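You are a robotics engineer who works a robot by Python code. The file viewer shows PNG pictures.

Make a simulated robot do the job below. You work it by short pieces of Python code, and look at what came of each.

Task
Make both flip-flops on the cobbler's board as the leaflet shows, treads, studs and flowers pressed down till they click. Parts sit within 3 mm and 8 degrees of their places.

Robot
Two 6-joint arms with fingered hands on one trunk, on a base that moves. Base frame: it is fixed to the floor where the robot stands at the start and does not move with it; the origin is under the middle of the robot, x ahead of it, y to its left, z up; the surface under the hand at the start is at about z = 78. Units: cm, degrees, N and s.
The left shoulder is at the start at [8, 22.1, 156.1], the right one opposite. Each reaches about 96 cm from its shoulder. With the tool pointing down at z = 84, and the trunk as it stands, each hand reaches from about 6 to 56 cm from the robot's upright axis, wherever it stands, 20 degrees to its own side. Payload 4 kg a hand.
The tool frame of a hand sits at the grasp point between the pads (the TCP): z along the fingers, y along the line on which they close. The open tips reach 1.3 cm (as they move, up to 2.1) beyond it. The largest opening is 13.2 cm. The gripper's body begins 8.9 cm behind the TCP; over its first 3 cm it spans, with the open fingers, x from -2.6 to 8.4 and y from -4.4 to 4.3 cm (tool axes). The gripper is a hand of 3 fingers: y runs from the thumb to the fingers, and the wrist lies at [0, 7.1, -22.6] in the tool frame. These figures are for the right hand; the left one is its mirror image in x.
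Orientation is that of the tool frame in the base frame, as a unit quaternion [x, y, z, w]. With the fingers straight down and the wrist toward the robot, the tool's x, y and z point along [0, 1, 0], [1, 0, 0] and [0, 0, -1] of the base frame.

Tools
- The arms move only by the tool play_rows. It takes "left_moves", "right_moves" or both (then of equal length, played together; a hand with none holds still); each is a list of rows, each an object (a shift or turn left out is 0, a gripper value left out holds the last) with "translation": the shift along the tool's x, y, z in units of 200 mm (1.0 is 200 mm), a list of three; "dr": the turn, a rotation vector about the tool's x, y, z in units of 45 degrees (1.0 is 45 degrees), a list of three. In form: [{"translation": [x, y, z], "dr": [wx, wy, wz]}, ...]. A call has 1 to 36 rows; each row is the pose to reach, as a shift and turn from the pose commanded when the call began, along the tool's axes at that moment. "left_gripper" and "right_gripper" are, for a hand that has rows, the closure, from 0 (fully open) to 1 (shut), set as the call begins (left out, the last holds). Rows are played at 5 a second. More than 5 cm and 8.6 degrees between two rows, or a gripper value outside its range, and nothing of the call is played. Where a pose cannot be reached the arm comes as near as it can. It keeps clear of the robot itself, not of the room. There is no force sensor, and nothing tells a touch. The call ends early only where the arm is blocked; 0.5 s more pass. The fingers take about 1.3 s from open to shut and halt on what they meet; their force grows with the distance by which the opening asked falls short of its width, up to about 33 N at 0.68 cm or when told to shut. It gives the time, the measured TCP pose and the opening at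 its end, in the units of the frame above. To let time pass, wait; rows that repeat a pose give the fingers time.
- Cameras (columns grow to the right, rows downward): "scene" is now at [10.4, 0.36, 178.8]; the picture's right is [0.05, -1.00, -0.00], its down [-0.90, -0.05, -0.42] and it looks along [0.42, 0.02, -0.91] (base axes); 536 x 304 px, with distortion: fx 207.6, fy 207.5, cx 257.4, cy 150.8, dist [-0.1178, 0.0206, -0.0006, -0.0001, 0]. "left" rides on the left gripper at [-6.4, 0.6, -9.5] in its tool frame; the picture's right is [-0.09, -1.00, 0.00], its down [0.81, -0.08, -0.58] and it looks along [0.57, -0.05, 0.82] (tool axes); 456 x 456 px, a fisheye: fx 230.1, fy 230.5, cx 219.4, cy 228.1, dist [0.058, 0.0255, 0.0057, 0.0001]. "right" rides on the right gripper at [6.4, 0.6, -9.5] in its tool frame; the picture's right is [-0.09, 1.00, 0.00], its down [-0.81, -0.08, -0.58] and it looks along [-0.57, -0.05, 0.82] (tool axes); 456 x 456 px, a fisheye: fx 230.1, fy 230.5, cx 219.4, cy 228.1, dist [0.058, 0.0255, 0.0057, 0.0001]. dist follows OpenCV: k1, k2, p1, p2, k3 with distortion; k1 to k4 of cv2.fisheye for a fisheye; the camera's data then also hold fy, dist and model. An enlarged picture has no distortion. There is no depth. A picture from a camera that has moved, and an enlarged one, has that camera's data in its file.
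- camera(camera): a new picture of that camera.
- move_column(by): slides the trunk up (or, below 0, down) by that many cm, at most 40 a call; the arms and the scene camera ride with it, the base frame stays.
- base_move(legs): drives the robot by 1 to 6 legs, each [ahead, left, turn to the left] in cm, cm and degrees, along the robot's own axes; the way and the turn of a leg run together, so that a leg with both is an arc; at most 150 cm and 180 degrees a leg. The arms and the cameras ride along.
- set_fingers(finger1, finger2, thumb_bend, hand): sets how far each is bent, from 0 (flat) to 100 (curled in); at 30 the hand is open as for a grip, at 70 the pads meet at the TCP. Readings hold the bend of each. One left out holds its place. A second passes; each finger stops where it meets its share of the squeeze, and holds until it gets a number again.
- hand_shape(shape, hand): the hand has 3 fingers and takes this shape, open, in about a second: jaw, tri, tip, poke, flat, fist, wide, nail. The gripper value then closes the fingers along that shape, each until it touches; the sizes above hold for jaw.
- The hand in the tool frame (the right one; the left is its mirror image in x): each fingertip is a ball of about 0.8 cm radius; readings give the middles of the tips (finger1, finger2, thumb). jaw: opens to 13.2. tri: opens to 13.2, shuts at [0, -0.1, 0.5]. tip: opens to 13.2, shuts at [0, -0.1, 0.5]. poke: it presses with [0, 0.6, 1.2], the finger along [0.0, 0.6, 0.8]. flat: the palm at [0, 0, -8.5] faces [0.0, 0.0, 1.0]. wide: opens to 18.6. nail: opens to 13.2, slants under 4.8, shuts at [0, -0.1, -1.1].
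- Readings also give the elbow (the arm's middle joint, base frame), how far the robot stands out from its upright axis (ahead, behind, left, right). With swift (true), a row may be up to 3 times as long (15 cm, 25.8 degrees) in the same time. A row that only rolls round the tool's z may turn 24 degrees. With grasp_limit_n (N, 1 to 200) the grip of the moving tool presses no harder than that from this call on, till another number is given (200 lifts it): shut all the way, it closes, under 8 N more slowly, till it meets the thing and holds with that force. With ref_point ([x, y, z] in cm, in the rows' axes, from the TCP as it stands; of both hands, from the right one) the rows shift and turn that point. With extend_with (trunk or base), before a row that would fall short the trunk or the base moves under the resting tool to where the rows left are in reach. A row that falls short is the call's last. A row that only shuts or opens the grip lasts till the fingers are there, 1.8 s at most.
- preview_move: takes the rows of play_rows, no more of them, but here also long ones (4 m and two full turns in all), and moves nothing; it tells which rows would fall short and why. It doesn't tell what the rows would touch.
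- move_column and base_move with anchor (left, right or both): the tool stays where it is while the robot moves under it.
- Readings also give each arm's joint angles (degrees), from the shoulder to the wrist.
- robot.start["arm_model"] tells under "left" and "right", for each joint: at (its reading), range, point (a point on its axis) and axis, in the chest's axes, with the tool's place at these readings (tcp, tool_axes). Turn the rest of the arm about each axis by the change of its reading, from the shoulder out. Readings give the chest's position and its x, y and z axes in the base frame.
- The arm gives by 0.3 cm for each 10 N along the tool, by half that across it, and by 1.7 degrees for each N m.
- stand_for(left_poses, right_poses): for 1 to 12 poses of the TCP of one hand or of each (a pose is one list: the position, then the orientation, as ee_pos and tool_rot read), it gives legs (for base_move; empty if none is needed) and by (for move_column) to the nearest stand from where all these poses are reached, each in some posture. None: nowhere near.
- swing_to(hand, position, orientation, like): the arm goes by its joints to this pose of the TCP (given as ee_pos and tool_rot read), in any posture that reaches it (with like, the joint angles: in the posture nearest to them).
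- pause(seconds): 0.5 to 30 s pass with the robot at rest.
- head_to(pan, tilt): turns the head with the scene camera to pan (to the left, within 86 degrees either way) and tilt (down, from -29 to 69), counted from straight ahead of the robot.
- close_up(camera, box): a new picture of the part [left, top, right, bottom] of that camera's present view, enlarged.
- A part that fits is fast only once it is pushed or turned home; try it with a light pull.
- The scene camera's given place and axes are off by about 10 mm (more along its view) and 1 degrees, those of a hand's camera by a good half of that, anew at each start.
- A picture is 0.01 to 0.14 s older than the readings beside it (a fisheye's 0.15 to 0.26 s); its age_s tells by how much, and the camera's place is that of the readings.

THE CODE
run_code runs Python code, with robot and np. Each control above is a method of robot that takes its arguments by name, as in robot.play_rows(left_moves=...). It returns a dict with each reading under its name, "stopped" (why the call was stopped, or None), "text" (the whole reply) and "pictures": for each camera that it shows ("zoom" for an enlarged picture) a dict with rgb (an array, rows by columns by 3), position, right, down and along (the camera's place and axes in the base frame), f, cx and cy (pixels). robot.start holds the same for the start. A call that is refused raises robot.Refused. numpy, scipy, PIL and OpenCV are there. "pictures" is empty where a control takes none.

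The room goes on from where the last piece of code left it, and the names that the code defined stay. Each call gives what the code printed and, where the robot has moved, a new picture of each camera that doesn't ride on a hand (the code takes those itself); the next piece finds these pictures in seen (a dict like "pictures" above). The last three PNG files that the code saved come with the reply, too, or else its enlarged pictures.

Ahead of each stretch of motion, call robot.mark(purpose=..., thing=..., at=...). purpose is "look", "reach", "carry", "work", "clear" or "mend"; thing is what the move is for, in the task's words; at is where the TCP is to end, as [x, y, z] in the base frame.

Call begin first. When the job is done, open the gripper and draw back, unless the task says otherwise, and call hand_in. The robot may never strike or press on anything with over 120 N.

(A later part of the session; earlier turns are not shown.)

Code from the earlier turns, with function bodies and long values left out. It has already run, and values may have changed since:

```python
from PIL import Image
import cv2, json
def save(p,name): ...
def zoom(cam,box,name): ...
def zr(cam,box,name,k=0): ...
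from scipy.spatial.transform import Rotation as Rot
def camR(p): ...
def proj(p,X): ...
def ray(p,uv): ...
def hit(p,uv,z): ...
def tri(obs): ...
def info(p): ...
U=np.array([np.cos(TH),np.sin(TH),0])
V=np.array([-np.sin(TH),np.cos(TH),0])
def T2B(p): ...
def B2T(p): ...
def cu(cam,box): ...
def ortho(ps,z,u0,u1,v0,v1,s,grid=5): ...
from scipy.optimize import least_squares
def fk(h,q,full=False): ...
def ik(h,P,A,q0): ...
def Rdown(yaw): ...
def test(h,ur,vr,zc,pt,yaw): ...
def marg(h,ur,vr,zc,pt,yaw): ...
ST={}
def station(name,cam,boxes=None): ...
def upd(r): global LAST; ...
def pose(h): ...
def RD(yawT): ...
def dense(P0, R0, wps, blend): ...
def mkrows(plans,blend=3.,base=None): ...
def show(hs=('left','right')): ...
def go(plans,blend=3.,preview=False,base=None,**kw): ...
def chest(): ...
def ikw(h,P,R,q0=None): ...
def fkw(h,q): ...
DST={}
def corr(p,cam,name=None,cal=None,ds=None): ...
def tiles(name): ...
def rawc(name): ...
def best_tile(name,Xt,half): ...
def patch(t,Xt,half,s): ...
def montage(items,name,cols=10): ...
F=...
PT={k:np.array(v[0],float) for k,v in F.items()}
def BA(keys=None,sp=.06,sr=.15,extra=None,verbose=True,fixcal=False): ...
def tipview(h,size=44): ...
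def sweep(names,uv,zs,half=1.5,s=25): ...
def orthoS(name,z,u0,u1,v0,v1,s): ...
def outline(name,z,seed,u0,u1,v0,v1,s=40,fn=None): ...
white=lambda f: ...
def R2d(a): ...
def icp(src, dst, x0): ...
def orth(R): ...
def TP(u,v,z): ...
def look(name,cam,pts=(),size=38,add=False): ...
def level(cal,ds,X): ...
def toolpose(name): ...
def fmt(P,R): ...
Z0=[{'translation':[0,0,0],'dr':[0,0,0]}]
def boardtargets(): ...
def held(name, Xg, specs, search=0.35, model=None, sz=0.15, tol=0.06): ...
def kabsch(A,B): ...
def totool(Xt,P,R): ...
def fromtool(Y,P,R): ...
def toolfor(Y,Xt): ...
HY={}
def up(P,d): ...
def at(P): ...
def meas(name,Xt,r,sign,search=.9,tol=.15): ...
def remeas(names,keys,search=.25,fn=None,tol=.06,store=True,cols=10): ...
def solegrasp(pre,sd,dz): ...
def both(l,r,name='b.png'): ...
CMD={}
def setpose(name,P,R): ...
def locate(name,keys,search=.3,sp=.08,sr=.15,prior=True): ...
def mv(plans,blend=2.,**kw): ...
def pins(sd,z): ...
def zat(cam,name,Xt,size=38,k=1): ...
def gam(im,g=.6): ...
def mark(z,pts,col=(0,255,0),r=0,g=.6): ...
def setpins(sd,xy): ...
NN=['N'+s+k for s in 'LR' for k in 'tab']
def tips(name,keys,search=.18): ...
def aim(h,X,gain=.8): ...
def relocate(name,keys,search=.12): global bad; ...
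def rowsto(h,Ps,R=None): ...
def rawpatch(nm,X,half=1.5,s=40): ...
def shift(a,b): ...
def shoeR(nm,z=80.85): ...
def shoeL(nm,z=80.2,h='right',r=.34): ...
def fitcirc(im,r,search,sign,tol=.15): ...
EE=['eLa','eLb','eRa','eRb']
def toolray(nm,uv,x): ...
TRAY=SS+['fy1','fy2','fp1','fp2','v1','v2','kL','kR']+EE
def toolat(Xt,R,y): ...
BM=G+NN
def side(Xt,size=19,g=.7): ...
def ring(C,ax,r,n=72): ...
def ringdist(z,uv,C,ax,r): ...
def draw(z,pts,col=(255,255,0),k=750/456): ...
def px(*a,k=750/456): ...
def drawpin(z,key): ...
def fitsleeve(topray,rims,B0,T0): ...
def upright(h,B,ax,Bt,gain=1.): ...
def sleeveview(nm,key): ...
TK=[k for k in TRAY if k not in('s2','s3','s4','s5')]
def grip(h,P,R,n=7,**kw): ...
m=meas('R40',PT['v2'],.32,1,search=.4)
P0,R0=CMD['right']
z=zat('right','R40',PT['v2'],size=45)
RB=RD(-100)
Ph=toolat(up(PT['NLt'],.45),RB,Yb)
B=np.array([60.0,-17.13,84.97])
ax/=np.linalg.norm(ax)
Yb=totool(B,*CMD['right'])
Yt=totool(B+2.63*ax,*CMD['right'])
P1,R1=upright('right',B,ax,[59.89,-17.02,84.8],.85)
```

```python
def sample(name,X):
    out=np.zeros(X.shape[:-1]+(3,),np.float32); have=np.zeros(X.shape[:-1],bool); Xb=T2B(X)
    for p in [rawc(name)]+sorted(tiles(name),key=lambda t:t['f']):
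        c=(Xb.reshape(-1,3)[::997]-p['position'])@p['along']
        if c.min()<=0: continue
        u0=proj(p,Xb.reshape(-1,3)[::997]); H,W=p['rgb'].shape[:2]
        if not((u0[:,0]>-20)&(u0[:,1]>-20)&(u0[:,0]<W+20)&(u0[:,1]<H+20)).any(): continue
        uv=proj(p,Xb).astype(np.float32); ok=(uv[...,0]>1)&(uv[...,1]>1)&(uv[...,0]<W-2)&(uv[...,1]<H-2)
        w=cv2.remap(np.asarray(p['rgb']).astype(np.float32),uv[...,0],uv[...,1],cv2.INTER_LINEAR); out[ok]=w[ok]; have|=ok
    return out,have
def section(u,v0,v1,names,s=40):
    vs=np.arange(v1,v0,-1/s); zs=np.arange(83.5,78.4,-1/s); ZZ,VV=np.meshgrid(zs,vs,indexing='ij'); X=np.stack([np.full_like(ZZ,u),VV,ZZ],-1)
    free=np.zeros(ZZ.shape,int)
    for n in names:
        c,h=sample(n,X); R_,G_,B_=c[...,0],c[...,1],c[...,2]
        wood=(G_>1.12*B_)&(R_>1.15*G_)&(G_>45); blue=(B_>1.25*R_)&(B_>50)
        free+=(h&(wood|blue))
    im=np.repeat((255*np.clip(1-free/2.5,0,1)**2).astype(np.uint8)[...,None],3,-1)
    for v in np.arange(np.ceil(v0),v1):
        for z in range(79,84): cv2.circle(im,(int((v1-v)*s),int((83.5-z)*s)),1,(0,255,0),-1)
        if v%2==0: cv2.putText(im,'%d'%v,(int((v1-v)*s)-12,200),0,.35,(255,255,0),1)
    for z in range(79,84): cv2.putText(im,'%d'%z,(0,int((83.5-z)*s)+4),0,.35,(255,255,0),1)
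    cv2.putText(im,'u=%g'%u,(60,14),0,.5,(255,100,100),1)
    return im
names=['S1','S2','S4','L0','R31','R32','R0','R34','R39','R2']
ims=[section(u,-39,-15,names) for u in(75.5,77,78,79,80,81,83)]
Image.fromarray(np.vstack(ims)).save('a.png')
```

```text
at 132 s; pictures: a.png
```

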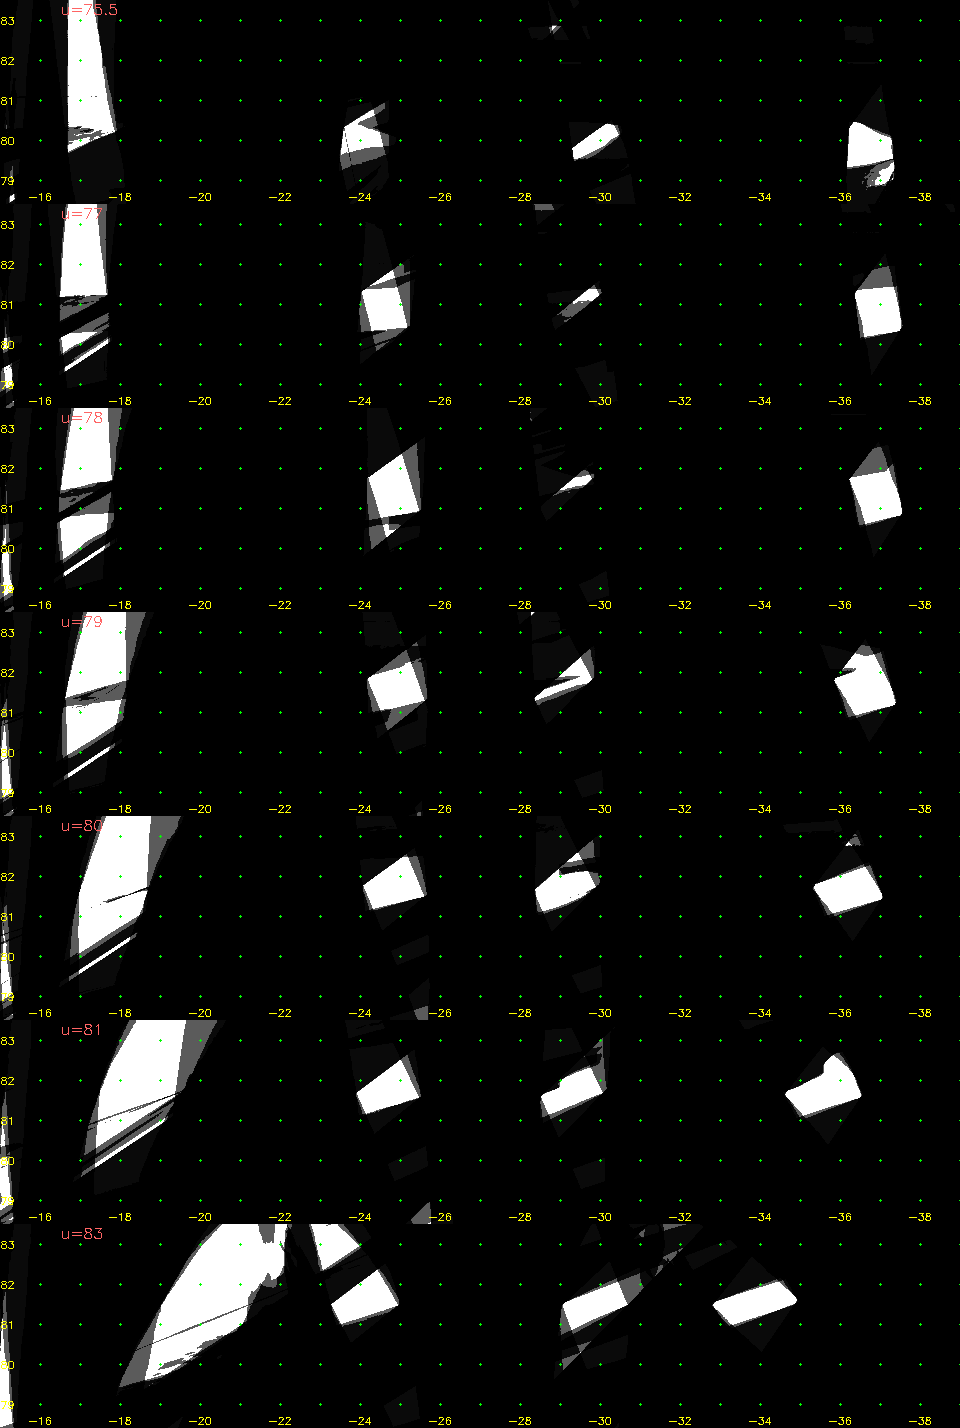

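```python
def frame3(f1,f2,t):
    f1,f2,t=[T2B(p) for p in(f1,f2,t)]; m=(f1+f2)/2
    y=(m-t)/np.linalg.norm(m-t); x=f1-f2; x-=y*(x@y); x/=np.linalg.norm(x); R=np.array([x,y,np.cross(x,y)]).T
    return (m+t)/2-R@np.array([0,.03,.47]),R,np.linalg.norm(m-t)
Pg,Rg,w=frame3([79.65,-37.17,81.38],[77.35,-37.53,80.63],[77.15,-28.8,80.6]); print(fmt(Pg,Rg),w)
robot.mark(purpose='clear',thing='second toe sleeve',at=at(up(CMD['right'][0],3)))
r=upd(robot.play_rows(right_moves=Z0,right_gripper=.72))
P0,R0=CMD['right']
plan={'right':[(up(P0,3.6),R0,2.),(up(Pg,5)-U*3,Rg,4.),(up(Pg,3.4),Rg,1.5)]}
r=mv(plan,preview=True)
robot.mark(purpose='reach',thing='right strap',at=at(Pg))
r=mv(plan,right_gripper=.25,grasp_limit_n=200)
TRAY.remove('v2')
station('R43','right'); look('R43','right',TRAY+['g2','g5','g6','NLt','NRt'],add=True)
it=locate('R43',TRAY+['g5','g6','NRt']); it=relocate('R43',TRAY+['g5','g6','NRt']); montage(it,'a.png'); save(ST['R43']['raw'],'b.png')
ims=[section(u,-39,-15,names+['R43']) for u in(77.2,78.2,79.6,80.6)]
Image.fromarray(np.vstack(ims)).save('c.png')
```

```text
[ 77.67 -33.05  81.25] yaw -81.03 tilt [17.73  0.22] 8.665392374266718
12 rows; every row is in reach
right fingertips at the last pose, as now bent (base frame): [[86.8, -0.6, 84.6], [84.9, -1.9, 83.8], [82.9, 3.2, 84.0]]
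12 rows
right T [ 77.62 -32.98  84.48] yaw -80.94 z [ 0.3072  0.0054 -0.9516] open 9.89 q [-7.9, 7.4, 0.0, 92.3, 38.1, -85.1, 83.0] tips [[1.17, 5.72, 0.53], [-1.25, 5.65, 0.51], [0.0, -5.76, 0.37]]
t 136.6 stopped None
R43 resid {'s1': 0.006, 's5': 0.02, 's6': 0.024, 'fy1': 0.024, 'fy2': 0.008, 'fp1': 0.008, 'kL': 0.005, 'kR': 0.015, 'eLa': 0.009, 'eRa': 0.002, 'eRb': 0.008, 'g5': 0.036, 'g6': 0.019}
  ds [-0.21 -0.12  0.07] [-0.06  0.04 -0.06] tool [ 77.43 -33.02  84.59] yaw -80.98 tilt [17.64  0.19]
R43 resid {'s1': 0.005, 's5': 0.022, 's6': 0.022, 'fy1': 0.022, 'fy2': 0.006, 'fp1': 0.007, 'kL': 0.003, 'kR': 0.013, 'eLa': 0.005, 'eRa': 0.003, 'eRb': 0.008, 'g5': 0.035, 'g6': 0.021} tool [ 77.43 -33.02  84.59] yaw -80.98 tilt [17.66  0.19]
at 137 s; pictures: scene, a.png, b.png, c.png
```

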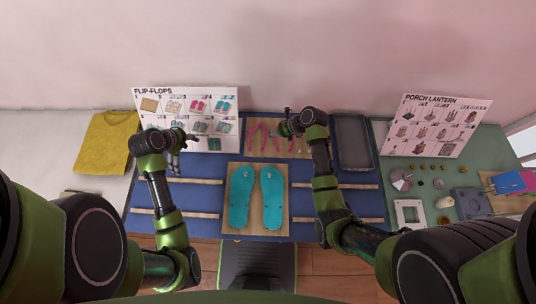

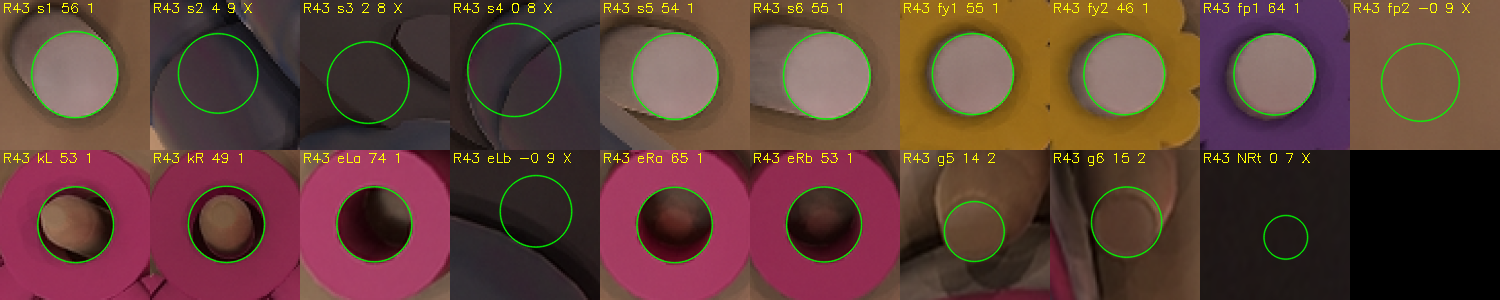

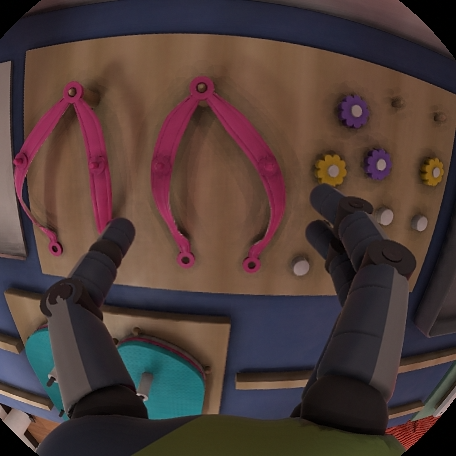

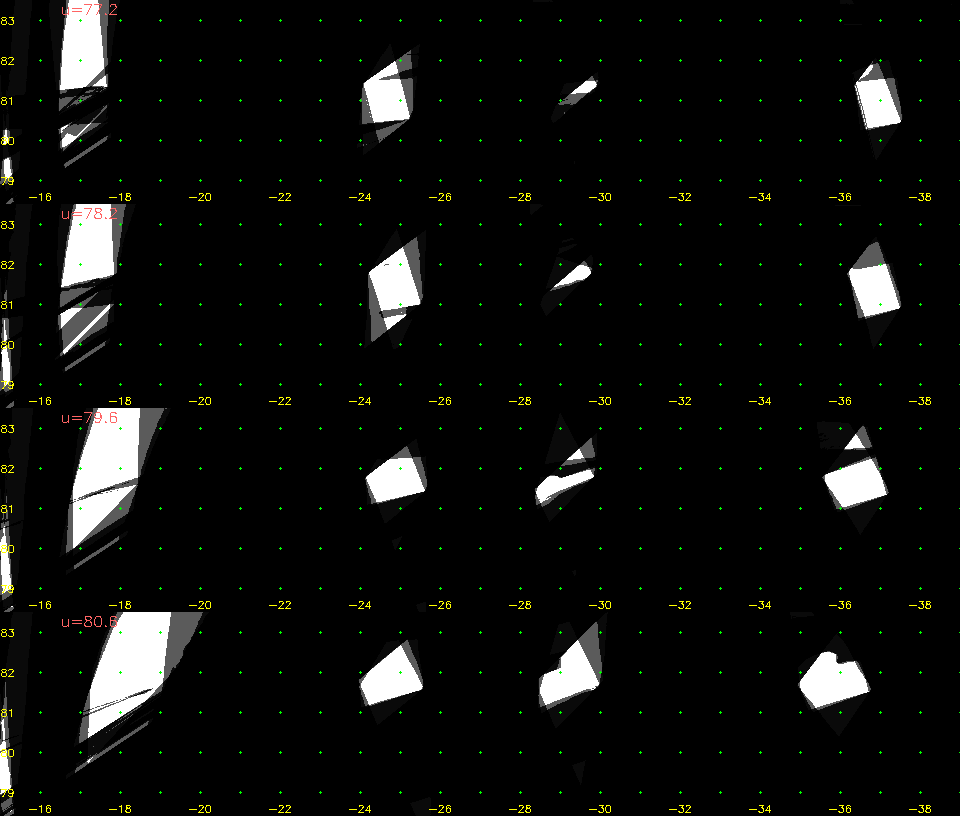

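```python
Pg=up(Pg,-.05)
r=mv({'right':[(Pg,Rg,1.)]})
SK=['s1','s5','s6','fy1','fy2','fp1','kL','eLa']
look('R44','right',SK+['kR','eRa','eRb']); it=locate('R44',SK+['kR','eRa','eRb'])
print((CMD['right'][0]-Pg).round(2))
P0,R0=CMD['right']
r=grip('right',P0+(Pg-P0)*.7,Rg,n=7,right_gripper=1,grasp_limit_n=5)
look('R45','right',SK+['kR','eRa','eRb']); it=locate('R45',SK)
XS,i2=held('R45',[PT['kR'],PT['eRa'],PT['eRb']],[(.345,1)]*3,search=.4); montage(it+i2,'a.png')
print((XS-[PT['kR'],PT['eRa'],PT['eRb']]).round(2))
save(ST['R45']['raw'],'b.png'); Image.fromarray(tipview('right')).save('c.png')
```

```text
6 rows
right T [ 77.84 -32.96  81.09] yaw -81.07 z [ 0.3089  0.0029 -0.9511] open 9.89 q [-7.8, 7.6, 0.0, 86.3, 38.5, -80.6, 79.3] tips [[1.17, 5.72, 0.53], [-1.25, 5.65, 0.51], [0.0, -5.76, 0.37]]
t 138.5 stopped None
R44 resid {'s1': 0.009, 's5': 0.028, 'fy1': 0.019, 'fp1': 0.007, 'kL': 0.007, 'eLa': 0.005, 'kR': 0.012, 'eRa': 0.004, 'eRb': 0.003}
  ds [ 0.08 -0.11 -0.11] [ 0.   -0.02  0.03] tool [ 77.85 -33.05  81.11] yaw -81.00 tilt [17.78  0.18]
[ 0.16  0.07 -0.09]
right T [ 77.59 -33.    81.1 ] yaw -81.07 z [ 0.3089  0.0029 -0.9511] open 8.1 q [-7.9, 7.4, 0.0, 86.6, 38.5, -80.7, 79.4] tips [[1.21, 4.91, 0.41], [-1.19, 4.97, 0.5], [0.03, -4.91, 0.43]]
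t 140.0 stopped None
R45 resid {'s1': 0.009, 's5': 0.022, 'fy1': 0.025, 'fp1': 0.005, 'kL': 0.007, 'eLa': 0.008}
  ds [-0.11 -0.06  0.04] [-0.02 -0.01 -0.05] tool [ 77.7  -33.03  81.18] yaw -81.00 tilt [17.74  0.21]
R45 held [[85.32, -31.5, 81.56], [72.73, -30.54, 79.05], [72.56, -36.03, 79.1]] cost 0.5
[[-0.02 -0.13  0.05]
 [-0.03  0.02  0.16]
 [-0.11  0.02  0.21]]
at 140 s; pictures: scene, a.png, b.png, c.png
```

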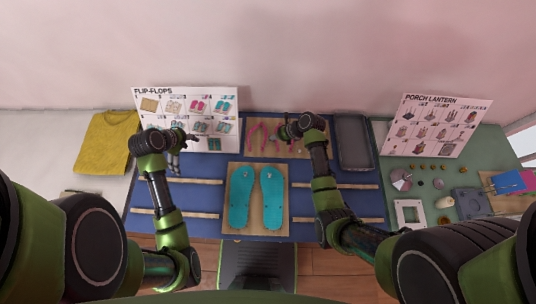

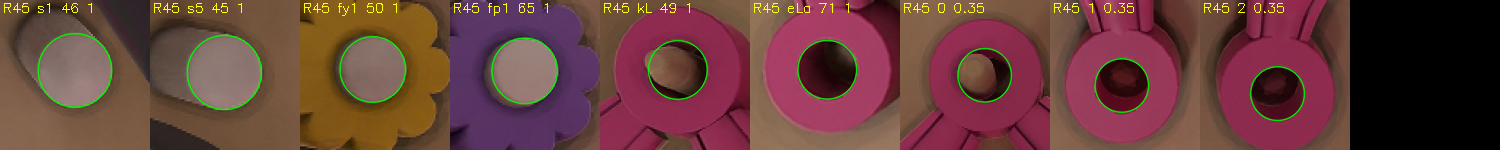

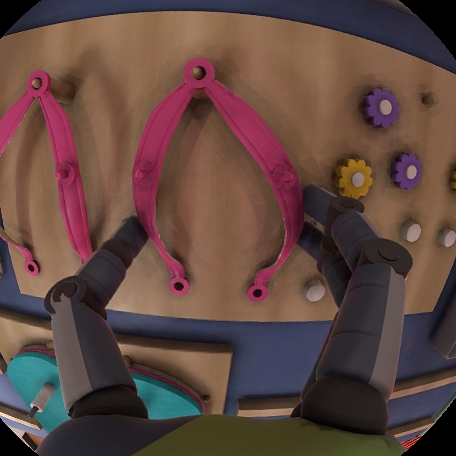

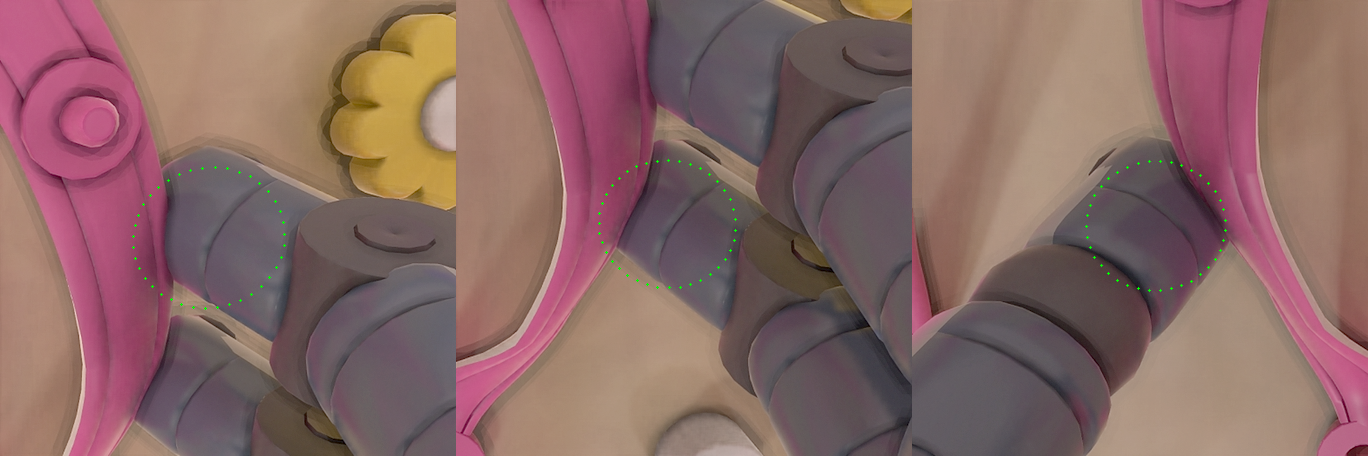

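```python
HY['right']=totool(XS,*CMD['right'])
def eyes(sd,d): return np.array([np.r_[PT['N'+sd+k][:2],81.2+d+(2.63 if k=='t' else 0)] for k in 'tab'])
Pr,Rr=toolfor(HY['right'],eyes('R',1.5)); print(fmt(Pr,Rr)); print((fromtool(HY['right'],Pr,Rr)-eyes('R',1.5)).round(2))
P0,R0=CMD['right']
plan={'right':[(up(P0,1.5),R0,.8),(up(P0,7),R0,2.2),(up(Pr,3.4)+U*3,Rr,4.),(up(Pr,1.3),Rr,1.5),(Pr,Rr,.6)]}
r=mv(plan,preview=True,blend=1.5)
robot.mark(purpose='carry',thing='right strap',at=at(up(Pr,-1.4)))
r=mv(plan,blend=1.5)
def strapview(nm,sd):
    Xg=fromtool(HY['right'],*CMD['right']); K=['N'+sd+k for k in 'tab']
    look(nm,'right',list(Xg)+BM); it=locate(nm,BM); it=relocate(nm,BM)
    X,i2=held(nm,fromtool(HY['right'],*CMD['right']),[(.345,1)]*3); montage(it+i2,'a.png')
    print('err',(X-eyes(sd,0)).round(2).tolist())
    top=[];bot=[]
    for x,k in zip(X,K):
        for z,L in((zat('right',nm,x,size=25),top),(zat('left','L17',x,size=19),bot)):
            drawpin(z,k); draw(z,ring(x,[0,0,1],.345,20)); draw(z,ring(x,[0,0,1],.75,24)); L.append(z['big'][150:600,150:600])
    Image.fromarray(np.vstack([np.hstack(top),np.hstack(bot)])).save('c.png'); save(ST[nm]['raw'],'b.png'); return X
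XS=strapview('R46','R')
```

```text
[ 52.22 -28.33  84.86] yaw -80.50 tilt [18.24  0.93]
[[-0.03 -0.   -0.01]
 [ 0.02 -0.    0.  ]
 [ 0.01  0.01  0.  ]]
17 rows; every row is in reach
right fingertips at the last pose, as now bent (base frame): [[63.0, -8.4, 84.9], [61.1, -9.7, 84.1], [56.6, -0.9, 84.2]]
17 rows
right T [ 52.18 -28.38  84.86] yaw -80.52 z [ 0.3177  0.0131 -0.9481] open 8.04 q [-30.5, -28.7, 0.0, 125.2, 31.6, -69.4, 99.3] tips [[1.21, 4.91, 0.41], [-1.19, 4.97, 0.5], [0.03, -4.91, 0.43]]
t 143.8 stopped None
R46 resid {'g3': 0.009, 'g9': 0.037, 'NLt': 0.036, 'NLa': 0.022, 'NRt': 0.021}
  ds [-0.    0.07  0.16] [ 0.06  0.12 -0.02] tool [ 52.25 -28.36  84.97] yaw -80.55 tilt [18.14  0.97]
R46 resid {'g3': 0.013, 'g9': 0.027, 'NLt': 0.033, 'NLa': 0.029, 'NRt': 0.029, 'NRb': 0.025} tool [ 52.24 -28.37  85.01] yaw -80.57 tilt [18.14  0.86]
R46 held [[59.83, -26.83, 85.26], [47.17, -25.9, 83.05], [47.01, -31.39, 83.14]] cost 0.7
err [[-0.02, -0.1, 1.43], [-0.05, -0.04, 1.85], [-0.1, -0.03, 1.94]]
at 144 s; pictures: scene, a.png, c.png, b.png
```

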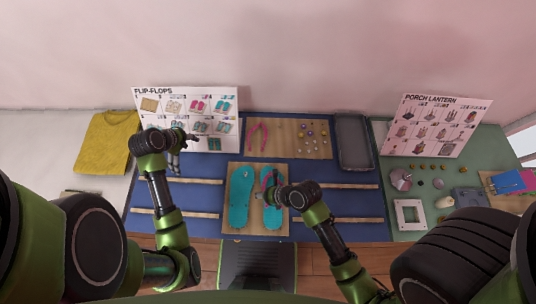

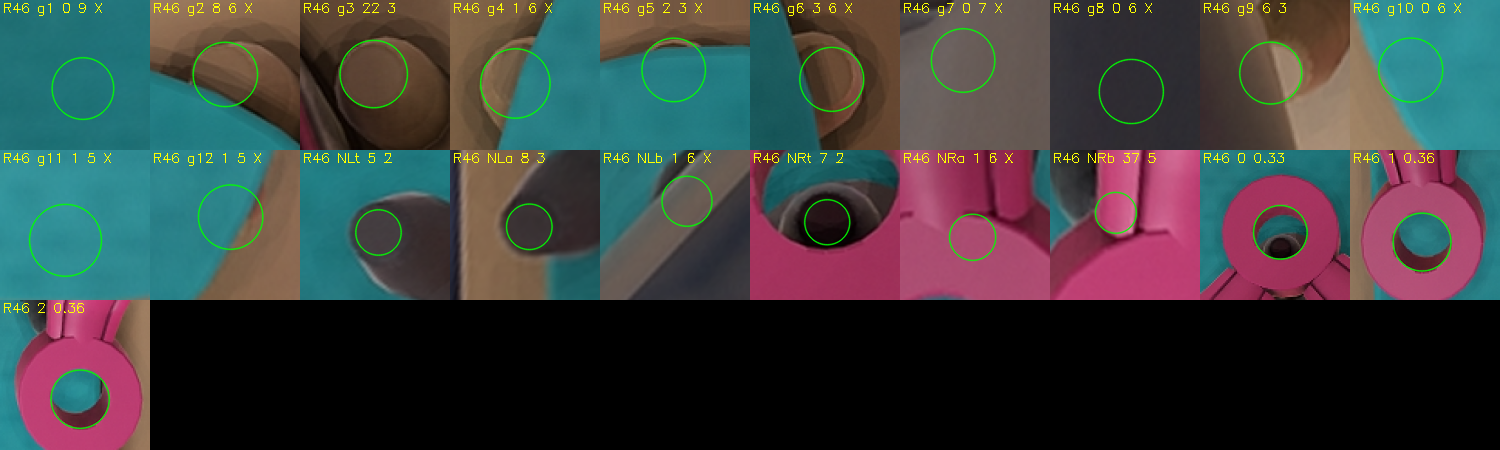

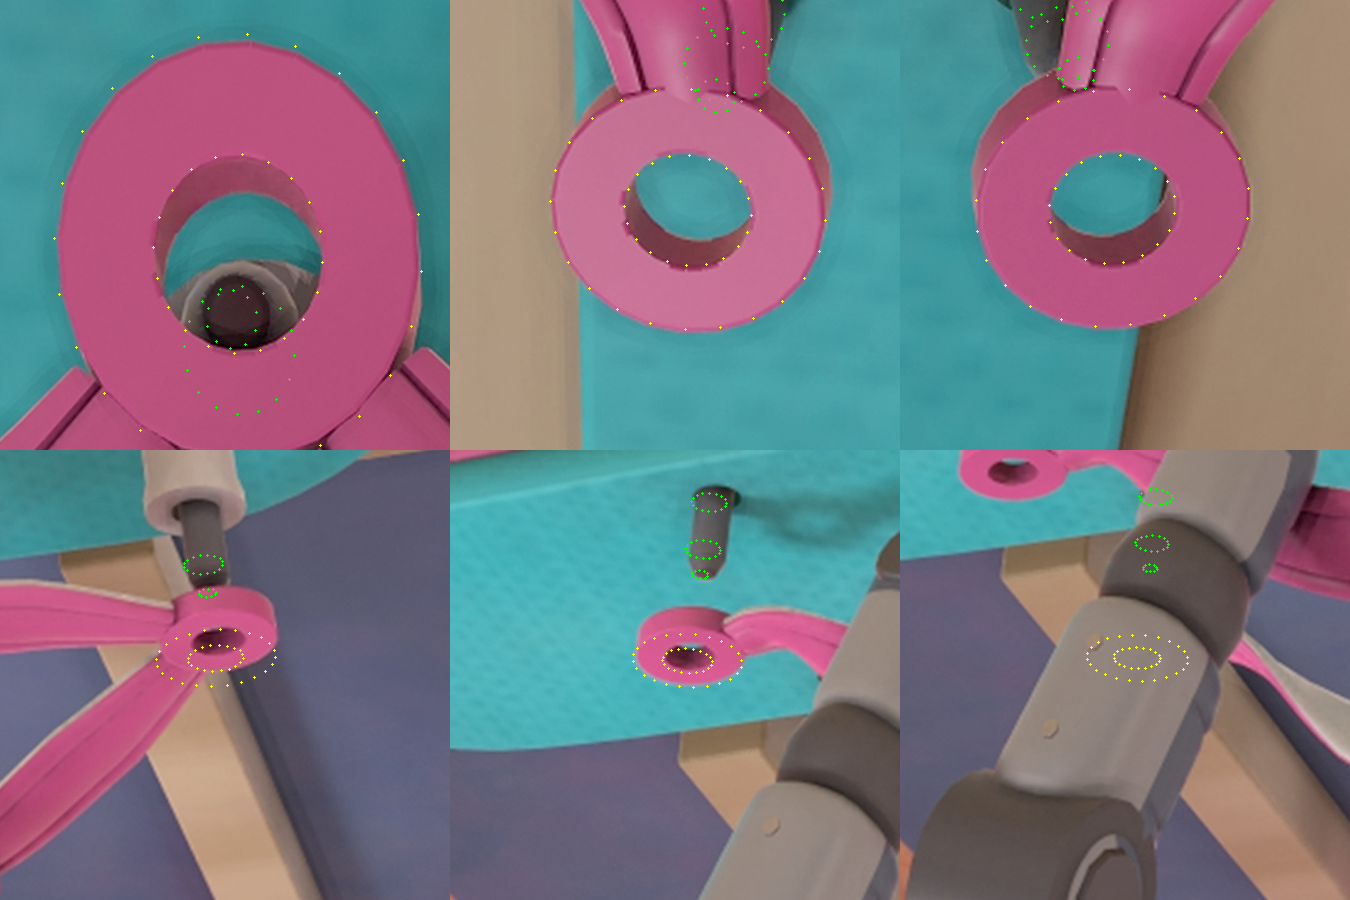

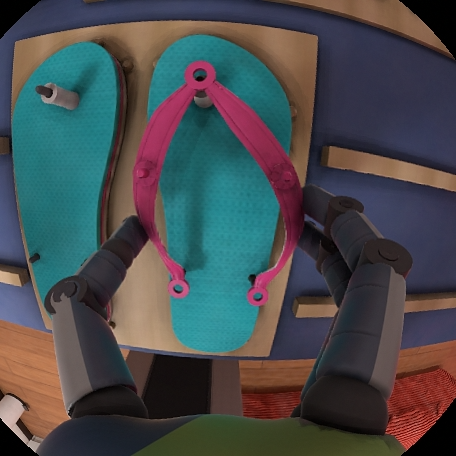

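```python
def lookL(name,pts,size=19):
    ST[name]=dict(cam='left',raw=robot.camera(camera='left')['pictures']['left'],tiles=[]); 
    keep=CMD['left']; setpose(name,*toolpose('L17'))
    look(name,'left',pts,size=size,add=True); print(name,'ds',DST[name][:3].round(2),np.degrees(DST[name][3:]).round(2))
def held2(obs,Xg):
    Xg=np.array(Xg,float); c=Xg.mean(0); M=Xg-c
    def pts(x): return Rot.from_rotvec(x[3:]).apply(M)+c+x[:3]
    def f(x):
        X=pts(x); e=[]
        for nm,i,m,s in obs:
            p=rawc(nm); e.append(np.cross(T2B(X[i])-p['position'],camR(p)@m['d'])/s)
        return np.r_[np.concatenate(e),x[:3]/.5,x[3:]/.1]
    r=least_squares(f,np.zeros(6)); X=pts(r.x); print('held2',X.round(2).tolist(),'cost %.1f'%r.cost); return X
def strapfit(nm,nl,X0,sd,Ls=(0,1)):
    lookL(nl,list(X0)+['N'+sd+k for k in 'tab'])
    obs=[];its=[]
    for i,x in enumerate(X0):
        m=meas(nm,x,.345,1,search=.25,tol=.06); obs.append((nm,i,m,.015))
        if i in Ls:
            m=meas(nl,x,.345,1,search=.7,tol=.08)
            if m: its.append((nl+' %d %s'%(i,m['ok']),gam(m['vis'],.8)))
            if m and m['ok']: obs.append((nl,i,m,.04))
    if its: montage(its,'a.png',4)
    X=held2(obs,X0); print('err',(X-eyes(sd,0)).round(2).tolist()); return X
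XS2=strapfit('R46','L18',XS,'R')
```

```text
L18 ds [0.01 0.01 0.02] [-0.01 -0.01 -0.02]
held2 [[59.88, -26.81, 85.1], [47.2, -25.89, 83.08], [47.04, -31.39, 83.18]] cost 1.5
err [[0.04, -0.08, 1.27], [-0.03, -0.04, 1.88], [-0.07, -0.02, 1.98]]
at 144 s; pictures: a.png
```

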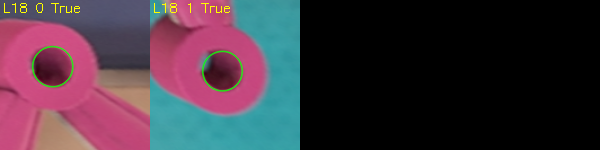

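```python
HY['right']=totool(XS2,*CMD['right'])
P1,R1=aim('right',eyes('R',1.3),.8); P2,_=aim('right',eyes('R',.12),.8); print(fmt(P1,R1))
r=mv({'right':[(P1,R1,.25),(P2,R1,.3)]},blend=.05)
XS=strapview('R47','R')
```

```text
[ 52.19 -28.35  84.64] yaw -80.28 tilt [20.76  1.95]
8 rows
right T [ 52.2  -28.35  83.19] yaw -80.02 z [ 0.3666  0.038  -0.9296] open 7.99 q [-30.7, -30.5, 0.0, 122.9, 33.1, -63.3, 94.5] tips [[1.21, 4.91, 0.41], [-1.24, 4.85, 0.45], [0.01, -4.89, 0.35]]
t 145.7 stopped None
R47 resid {'g3': 0.015, 'g4': 0.116, 'NLt': 0.01, 'NLa': 0.009, 'NRt': 0.047, 'NRa': 0.02, 'NRb': 0.009}
  ds [0.05 0.01 0.16] [-0.25  0.05 -0.05] tool [ 52.2  -28.33  83.41] yaw -80.10 tilt [20.86  2.01]
R47 resid {'g3': 0.005, 'g4': 0.121, 'NLt': 0.014, 'NRt': 0.044, 'NRa': 0.015, 'NRb': 0.008} tool [ 52.2  -28.33  83.42] yaw -80.07 tilt [20.86  2.03]
R47 held [[59.78, -26.74, 84.09], [47.25, -25.89, 81.24], [47.13, -31.39, 81.25]] cost 0.2
err [[-0.07, -0.01, 0.26], [0.02, -0.03, 0.04], [0.02, -0.02, 0.05]]
at 146 s; pictures: scene, a.png, c.png, b.png
```

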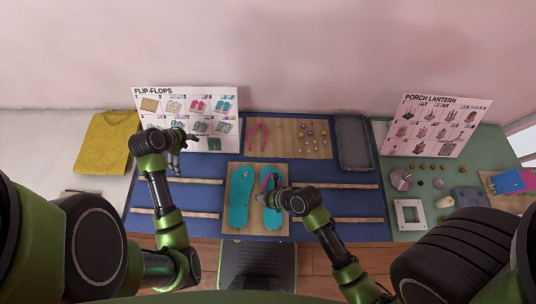

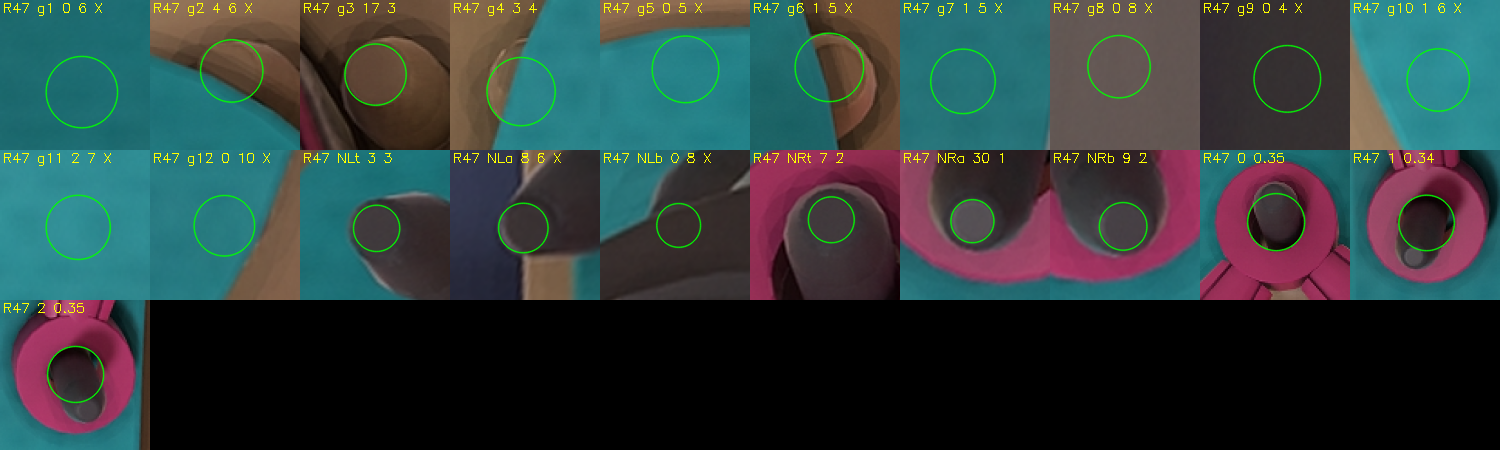

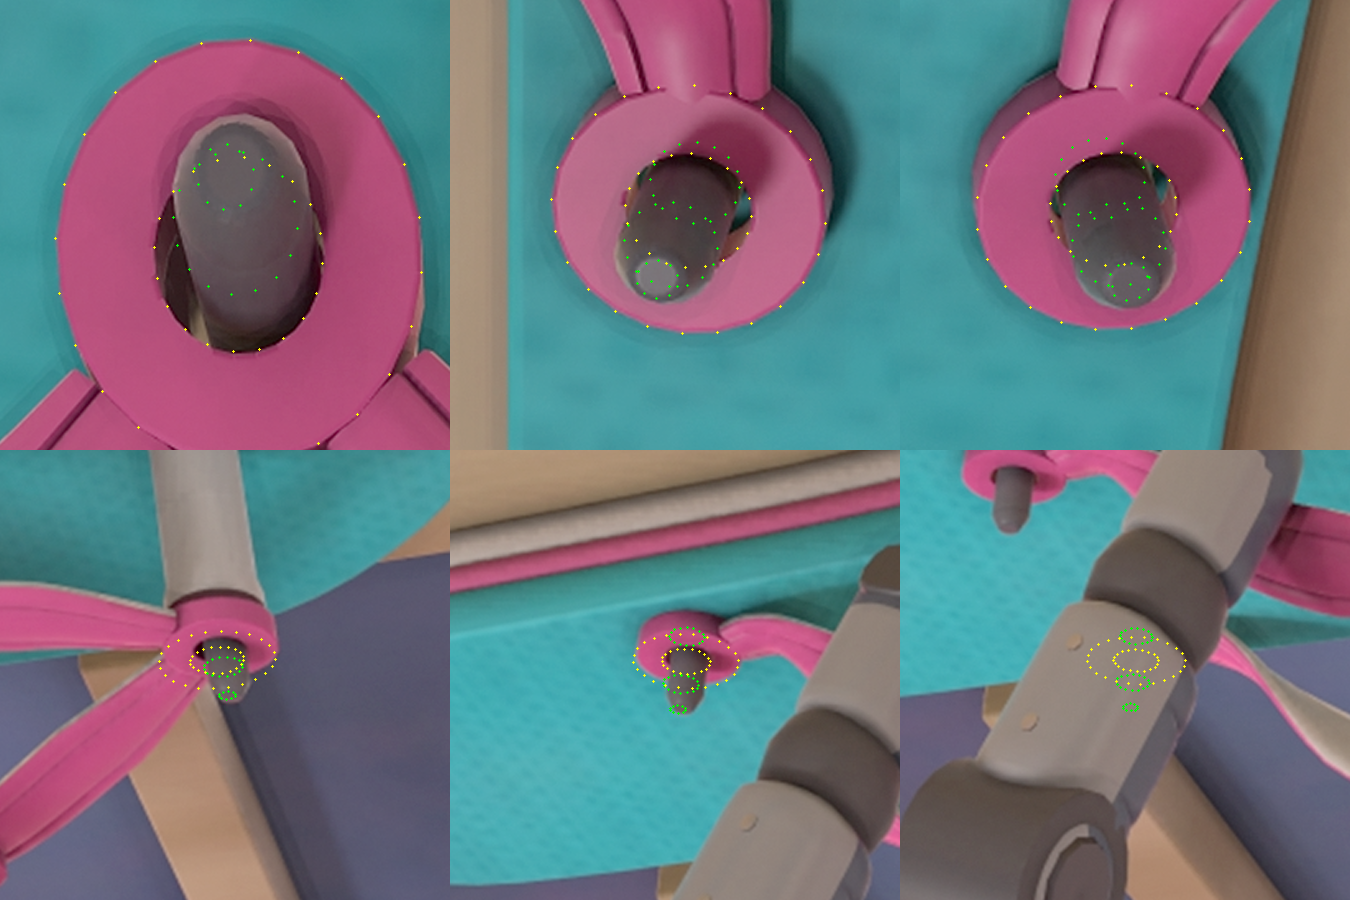

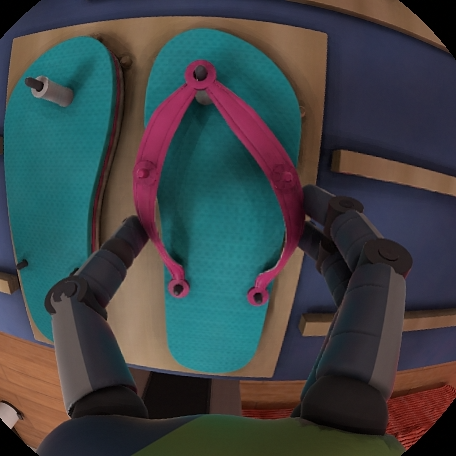

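```python
Image.fromarray(cv2.resize(gam(ST['R44']['raw']['rgb'],.6)[200:420,20:160],None,fx=4,fy=4,interpolation=cv2.INTER_CUBIC)).save('a.png')
for uv in((47,297),(52,330),(58,370)): print(toolray('R44',uv,1.0),toolray('R44',uv,.3))
pA=rawc('S4'); pB=rawc('S1')
look('S5','scene',[]); 
Image.fromarray(np.hstack([cv2.resize(ST['S4']['raw']['rgb'][80:160,200:260].astype(np.uint8),None,fx=8,fy=8,interpolation=cv2.INTER_CUBIC),cv2.resize(ST['S1']['raw']['rgb'][65:145,190:250].astype(np.uint8),None,fx=8,fy=8,interpolation=cv2.INTER_CUBIC)])).save('b.png')
```

```text
[ 1.   -6.82 -5.18] [ 0.3  -7.71 -4.64]
[ 1.   -5.64 -6.6 ] [ 0.3  -6.39 -6.23]
[ 1.   -4.64 -7.92] [ 0.3  -5.27 -7.7 ]
at 146 s; pictures: a.png, b.png
```

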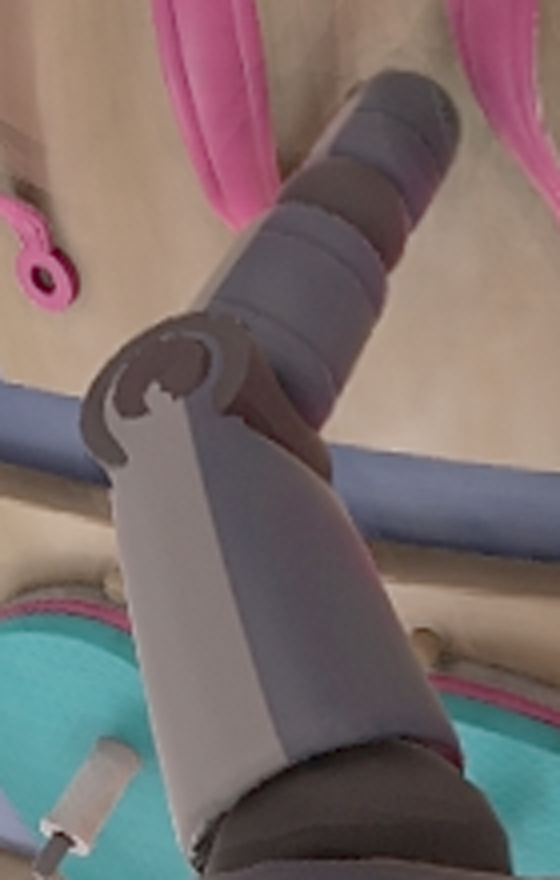

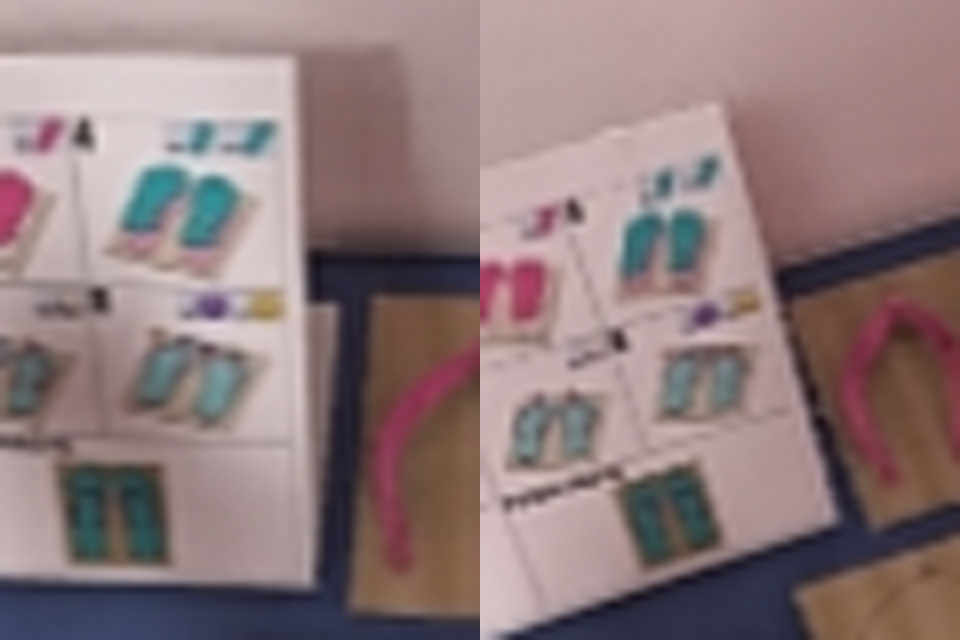

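```python
for a,b in(((297,57),(720-480,100)),((315,584),(838-480,523))):
    X,e=tri([(rawc('S4'),(np.array(a)+.5)/8-.5+[200,80]),(rawc('S1'),(np.array(b)+.5)/8-.5+[190,65])]); print(B2T(X).round(1),np.round(e,2))
print(toolray('R44',(40,305),1.1))
Pg,Rg,w=frame3([79.8,-25.62,81.48],[77.5,-25.34,80.7],[79.7,-16.85,81.4]); print(fmt(Pg,Rg),w)
print(fromtool(np.array([[1,-7.3,-5],[-1,-7.3,-5],[0,-6.7,.4],[8.4,0,-9.5],[0,-4.4,-9]]),Pg,Rg).round(1))
```

```text
[ 86.1 -13.3 104.5] [0.02 0.02]
[ 71.3 -13.1  78.2] [0.05 0.05]
[ 1.1  -6.8  -5.66]
[ 79.03 -21.13  81.69] yaw -96.94 tilt [18.37 -0.29] 8.699166626752241
[[ 79.2 -14.   87. ]
 [ 77.4 -13.7  86.4]
 [ 80.  -14.5  81.6]
 [ 83.9 -22.1  93.4]
 [ 76.7 -16.7  90.4]]
at 146 s; pictures: none, as the robot has not moved
```

```python
robot.mark(purpose='clear',thing='right strap',at=at(up(CMD['right'][0],4)))
r=upd(robot.play_rows(right_moves=Z0,right_gripper=.25))
look('R48','right',list(eyes('R',0))+BM); locate('R48',['g3']+NN); relocate('R48',['g3']+NN)
X,i2=held('R48',eyes('R',0),[(.345,1)]*3); X=strapfit('R48','L19',X,'R')
for k,x in zip('tab',X): PT['ER'+k]=x; F['ER'+k]=(None,.345,1)
P0,R0=CMD['right']
robot.mark(purpose='reach',thing='left strap',at=at(Pg))
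r=mv({'right':[(up(P0,4.5),R0,2.),(up(Pg,5.5)-U*4-V*2,Rg,4.),(up(Pg,3.0)-V*.1,Rg,1.6),(Pg,Rg,.8)]},blend=1.3)
SK=['s1','s4','s5','fy1','fp1','fp2','kL','eLa','eLb']
look('R49','right',SK); it=locate('R49',SK); it=relocate('R49',SK); montage(it,'a.png'); save(ST['R49']['raw'],'b.png')
print(B2T(CMD['right'][0]-Pg).round(2))
```

```text
R48 resid {'g3': 0.003, 'NLt': 0.021, 'NRt': 0.039, 'NRa': 0.018, 'NRb': 0.008}
  ds [ 0.05 -0.06  0.07] [-0.21  0.08 -0.03] tool [ 52.13 -28.42  83.31] yaw -80.08 tilt [20.86  2.04]
R48 resid {'g3': 0.007, 'NLt': 0.012, 'NLa': 0.02, 'NRt': 0.043, 'NRa': 0.029, 'NRb': 0.009} tool [ 52.14 -28.42  83.31] yaw -80.11 tilt [20.85  2.01]
R48 held [[59.82, -26.83, 83.82], [47.2, -25.91, 81.18], [47.05, -31.42, 81.19]] cost 0.0
L19 ds [0.01 0.02 0.01] [-0.02 -0.01 -0.02]
held2 [[59.84, -26.82, 83.78], [47.21, -25.91, 81.2], [47.07, -31.42, 81.21]] cost 1.7
err [[-0.01, -0.09, -0.05], [-0.02, -0.05, -0.0], [-0.04, -0.05, 0.01]]
17 rows
right T [ 79.   -21.08  81.75] yaw -96.93 z [ 0.3258 -0.0063 -0.9454] open 9.84 q [-23.5, 11.1, 0.0, 81.8, 32.1, -59.2, 104.8] tips [[1.18, 5.69, 0.55], [-1.19, 5.67, 0.49], [0.03, -5.94, 0.42]]
t 150.6 stopped None
R49 resid {'kL': 0.012, 'eLa': 0.003, 'eLb': 0.008}
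  ds [ 0.09 -0.12  0.13] [-0.04  0.28  0.08] tool [ 79.13 -21.06  81.98] yaw -96.89 tilt [18.41 -0.3 ]
R49 resid {'kL': 0.002, 'eLa': 0.002, 'eLb': 0.003} tool [ 79.14 -21.06  82.  ] yaw -96.89 tilt [18.41 -0.31]
[0.11 0.08 0.3 ]
at 151 s; pictures: scene, a.png, b.png
```

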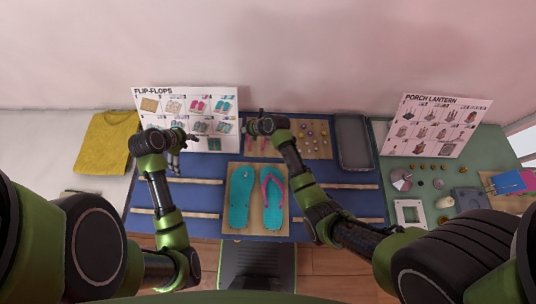

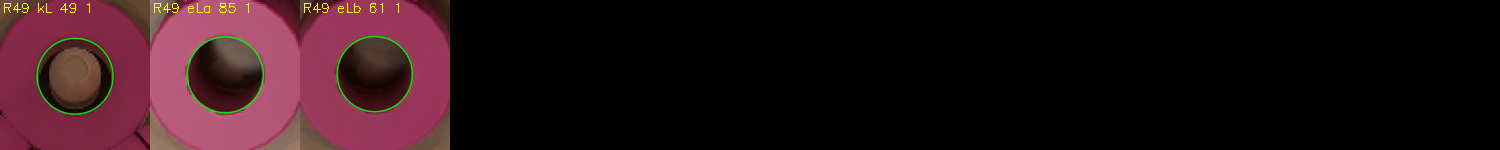

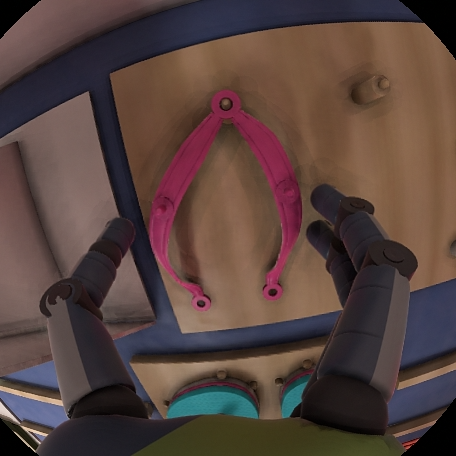

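```python
P0,R0=CMD['right']; P1=P0+(Pg-P0)*[.7,.7,.9]
r=mv({'right':[(P1,Rg,.4)]})
r=upd(robot.play_rows(right_moves=Z0,right_gripper=1,grasp_limit_n=5)); show(['right'])
look('R50','right',SK); locate('R50',[])
XS,i2=held('R50',[PT['kL'],PT['eLa'],PT['eLb']],[(.345,1)]*3,search=.4); montage(i2,'a.png',3)
print((XS-[PT['kL'],PT['eLa'],PT['eLb']]).round(2))
save(ST['R50']['raw'],'b.png'); Image.fromarray(tipview('right')).save('c.png')
```

```text
2 rows
right T [ 78.96 -21.14  81.5 ] yaw -96.93 z [ 0.3258 -0.0063 -0.9454] open 9.84 q [-23.4, 10.9, 0.0, 81.6, 32.2, -58.9, 104.5] tips [[1.18, 5.69, 0.55], [-1.19, 5.67, 0.49], [0.03, -5.94, 0.42]]
t 151.4 stopped None
right T [ 78.95 -21.15  81.49] yaw -96.93 z [ 0.3258 -0.0063 -0.9454] open 7.86 q [-23.4, 10.9, 0.0, 81.6, 32.2, -59.0, 104.5] tips [[1.2, 4.97, 0.5], [-1.21, 4.98, 0.46], [-0.06, -4.93, 0.41]]
t 152.8 stopped None
R50 resid {}
  ds [ 0.1  -0.01  0.12] [-0.02  0.24 -0.05] tool [ 79.04 -21.09  81.65] yaw -96.90 tilt [18.49 -0.32]
R50 held [[85.33, -22.53, 81.56], [72.56, -17.99, 79.19], [72.71, -23.48, 79.2]] cost 1.6
[[-0.01  0.1   0.04]
 [-0.11 -0.03  0.31]
 [-0.06 -0.02  0.33]]
at 153 s; pictures: scene, a.png, b.png, c.png
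```

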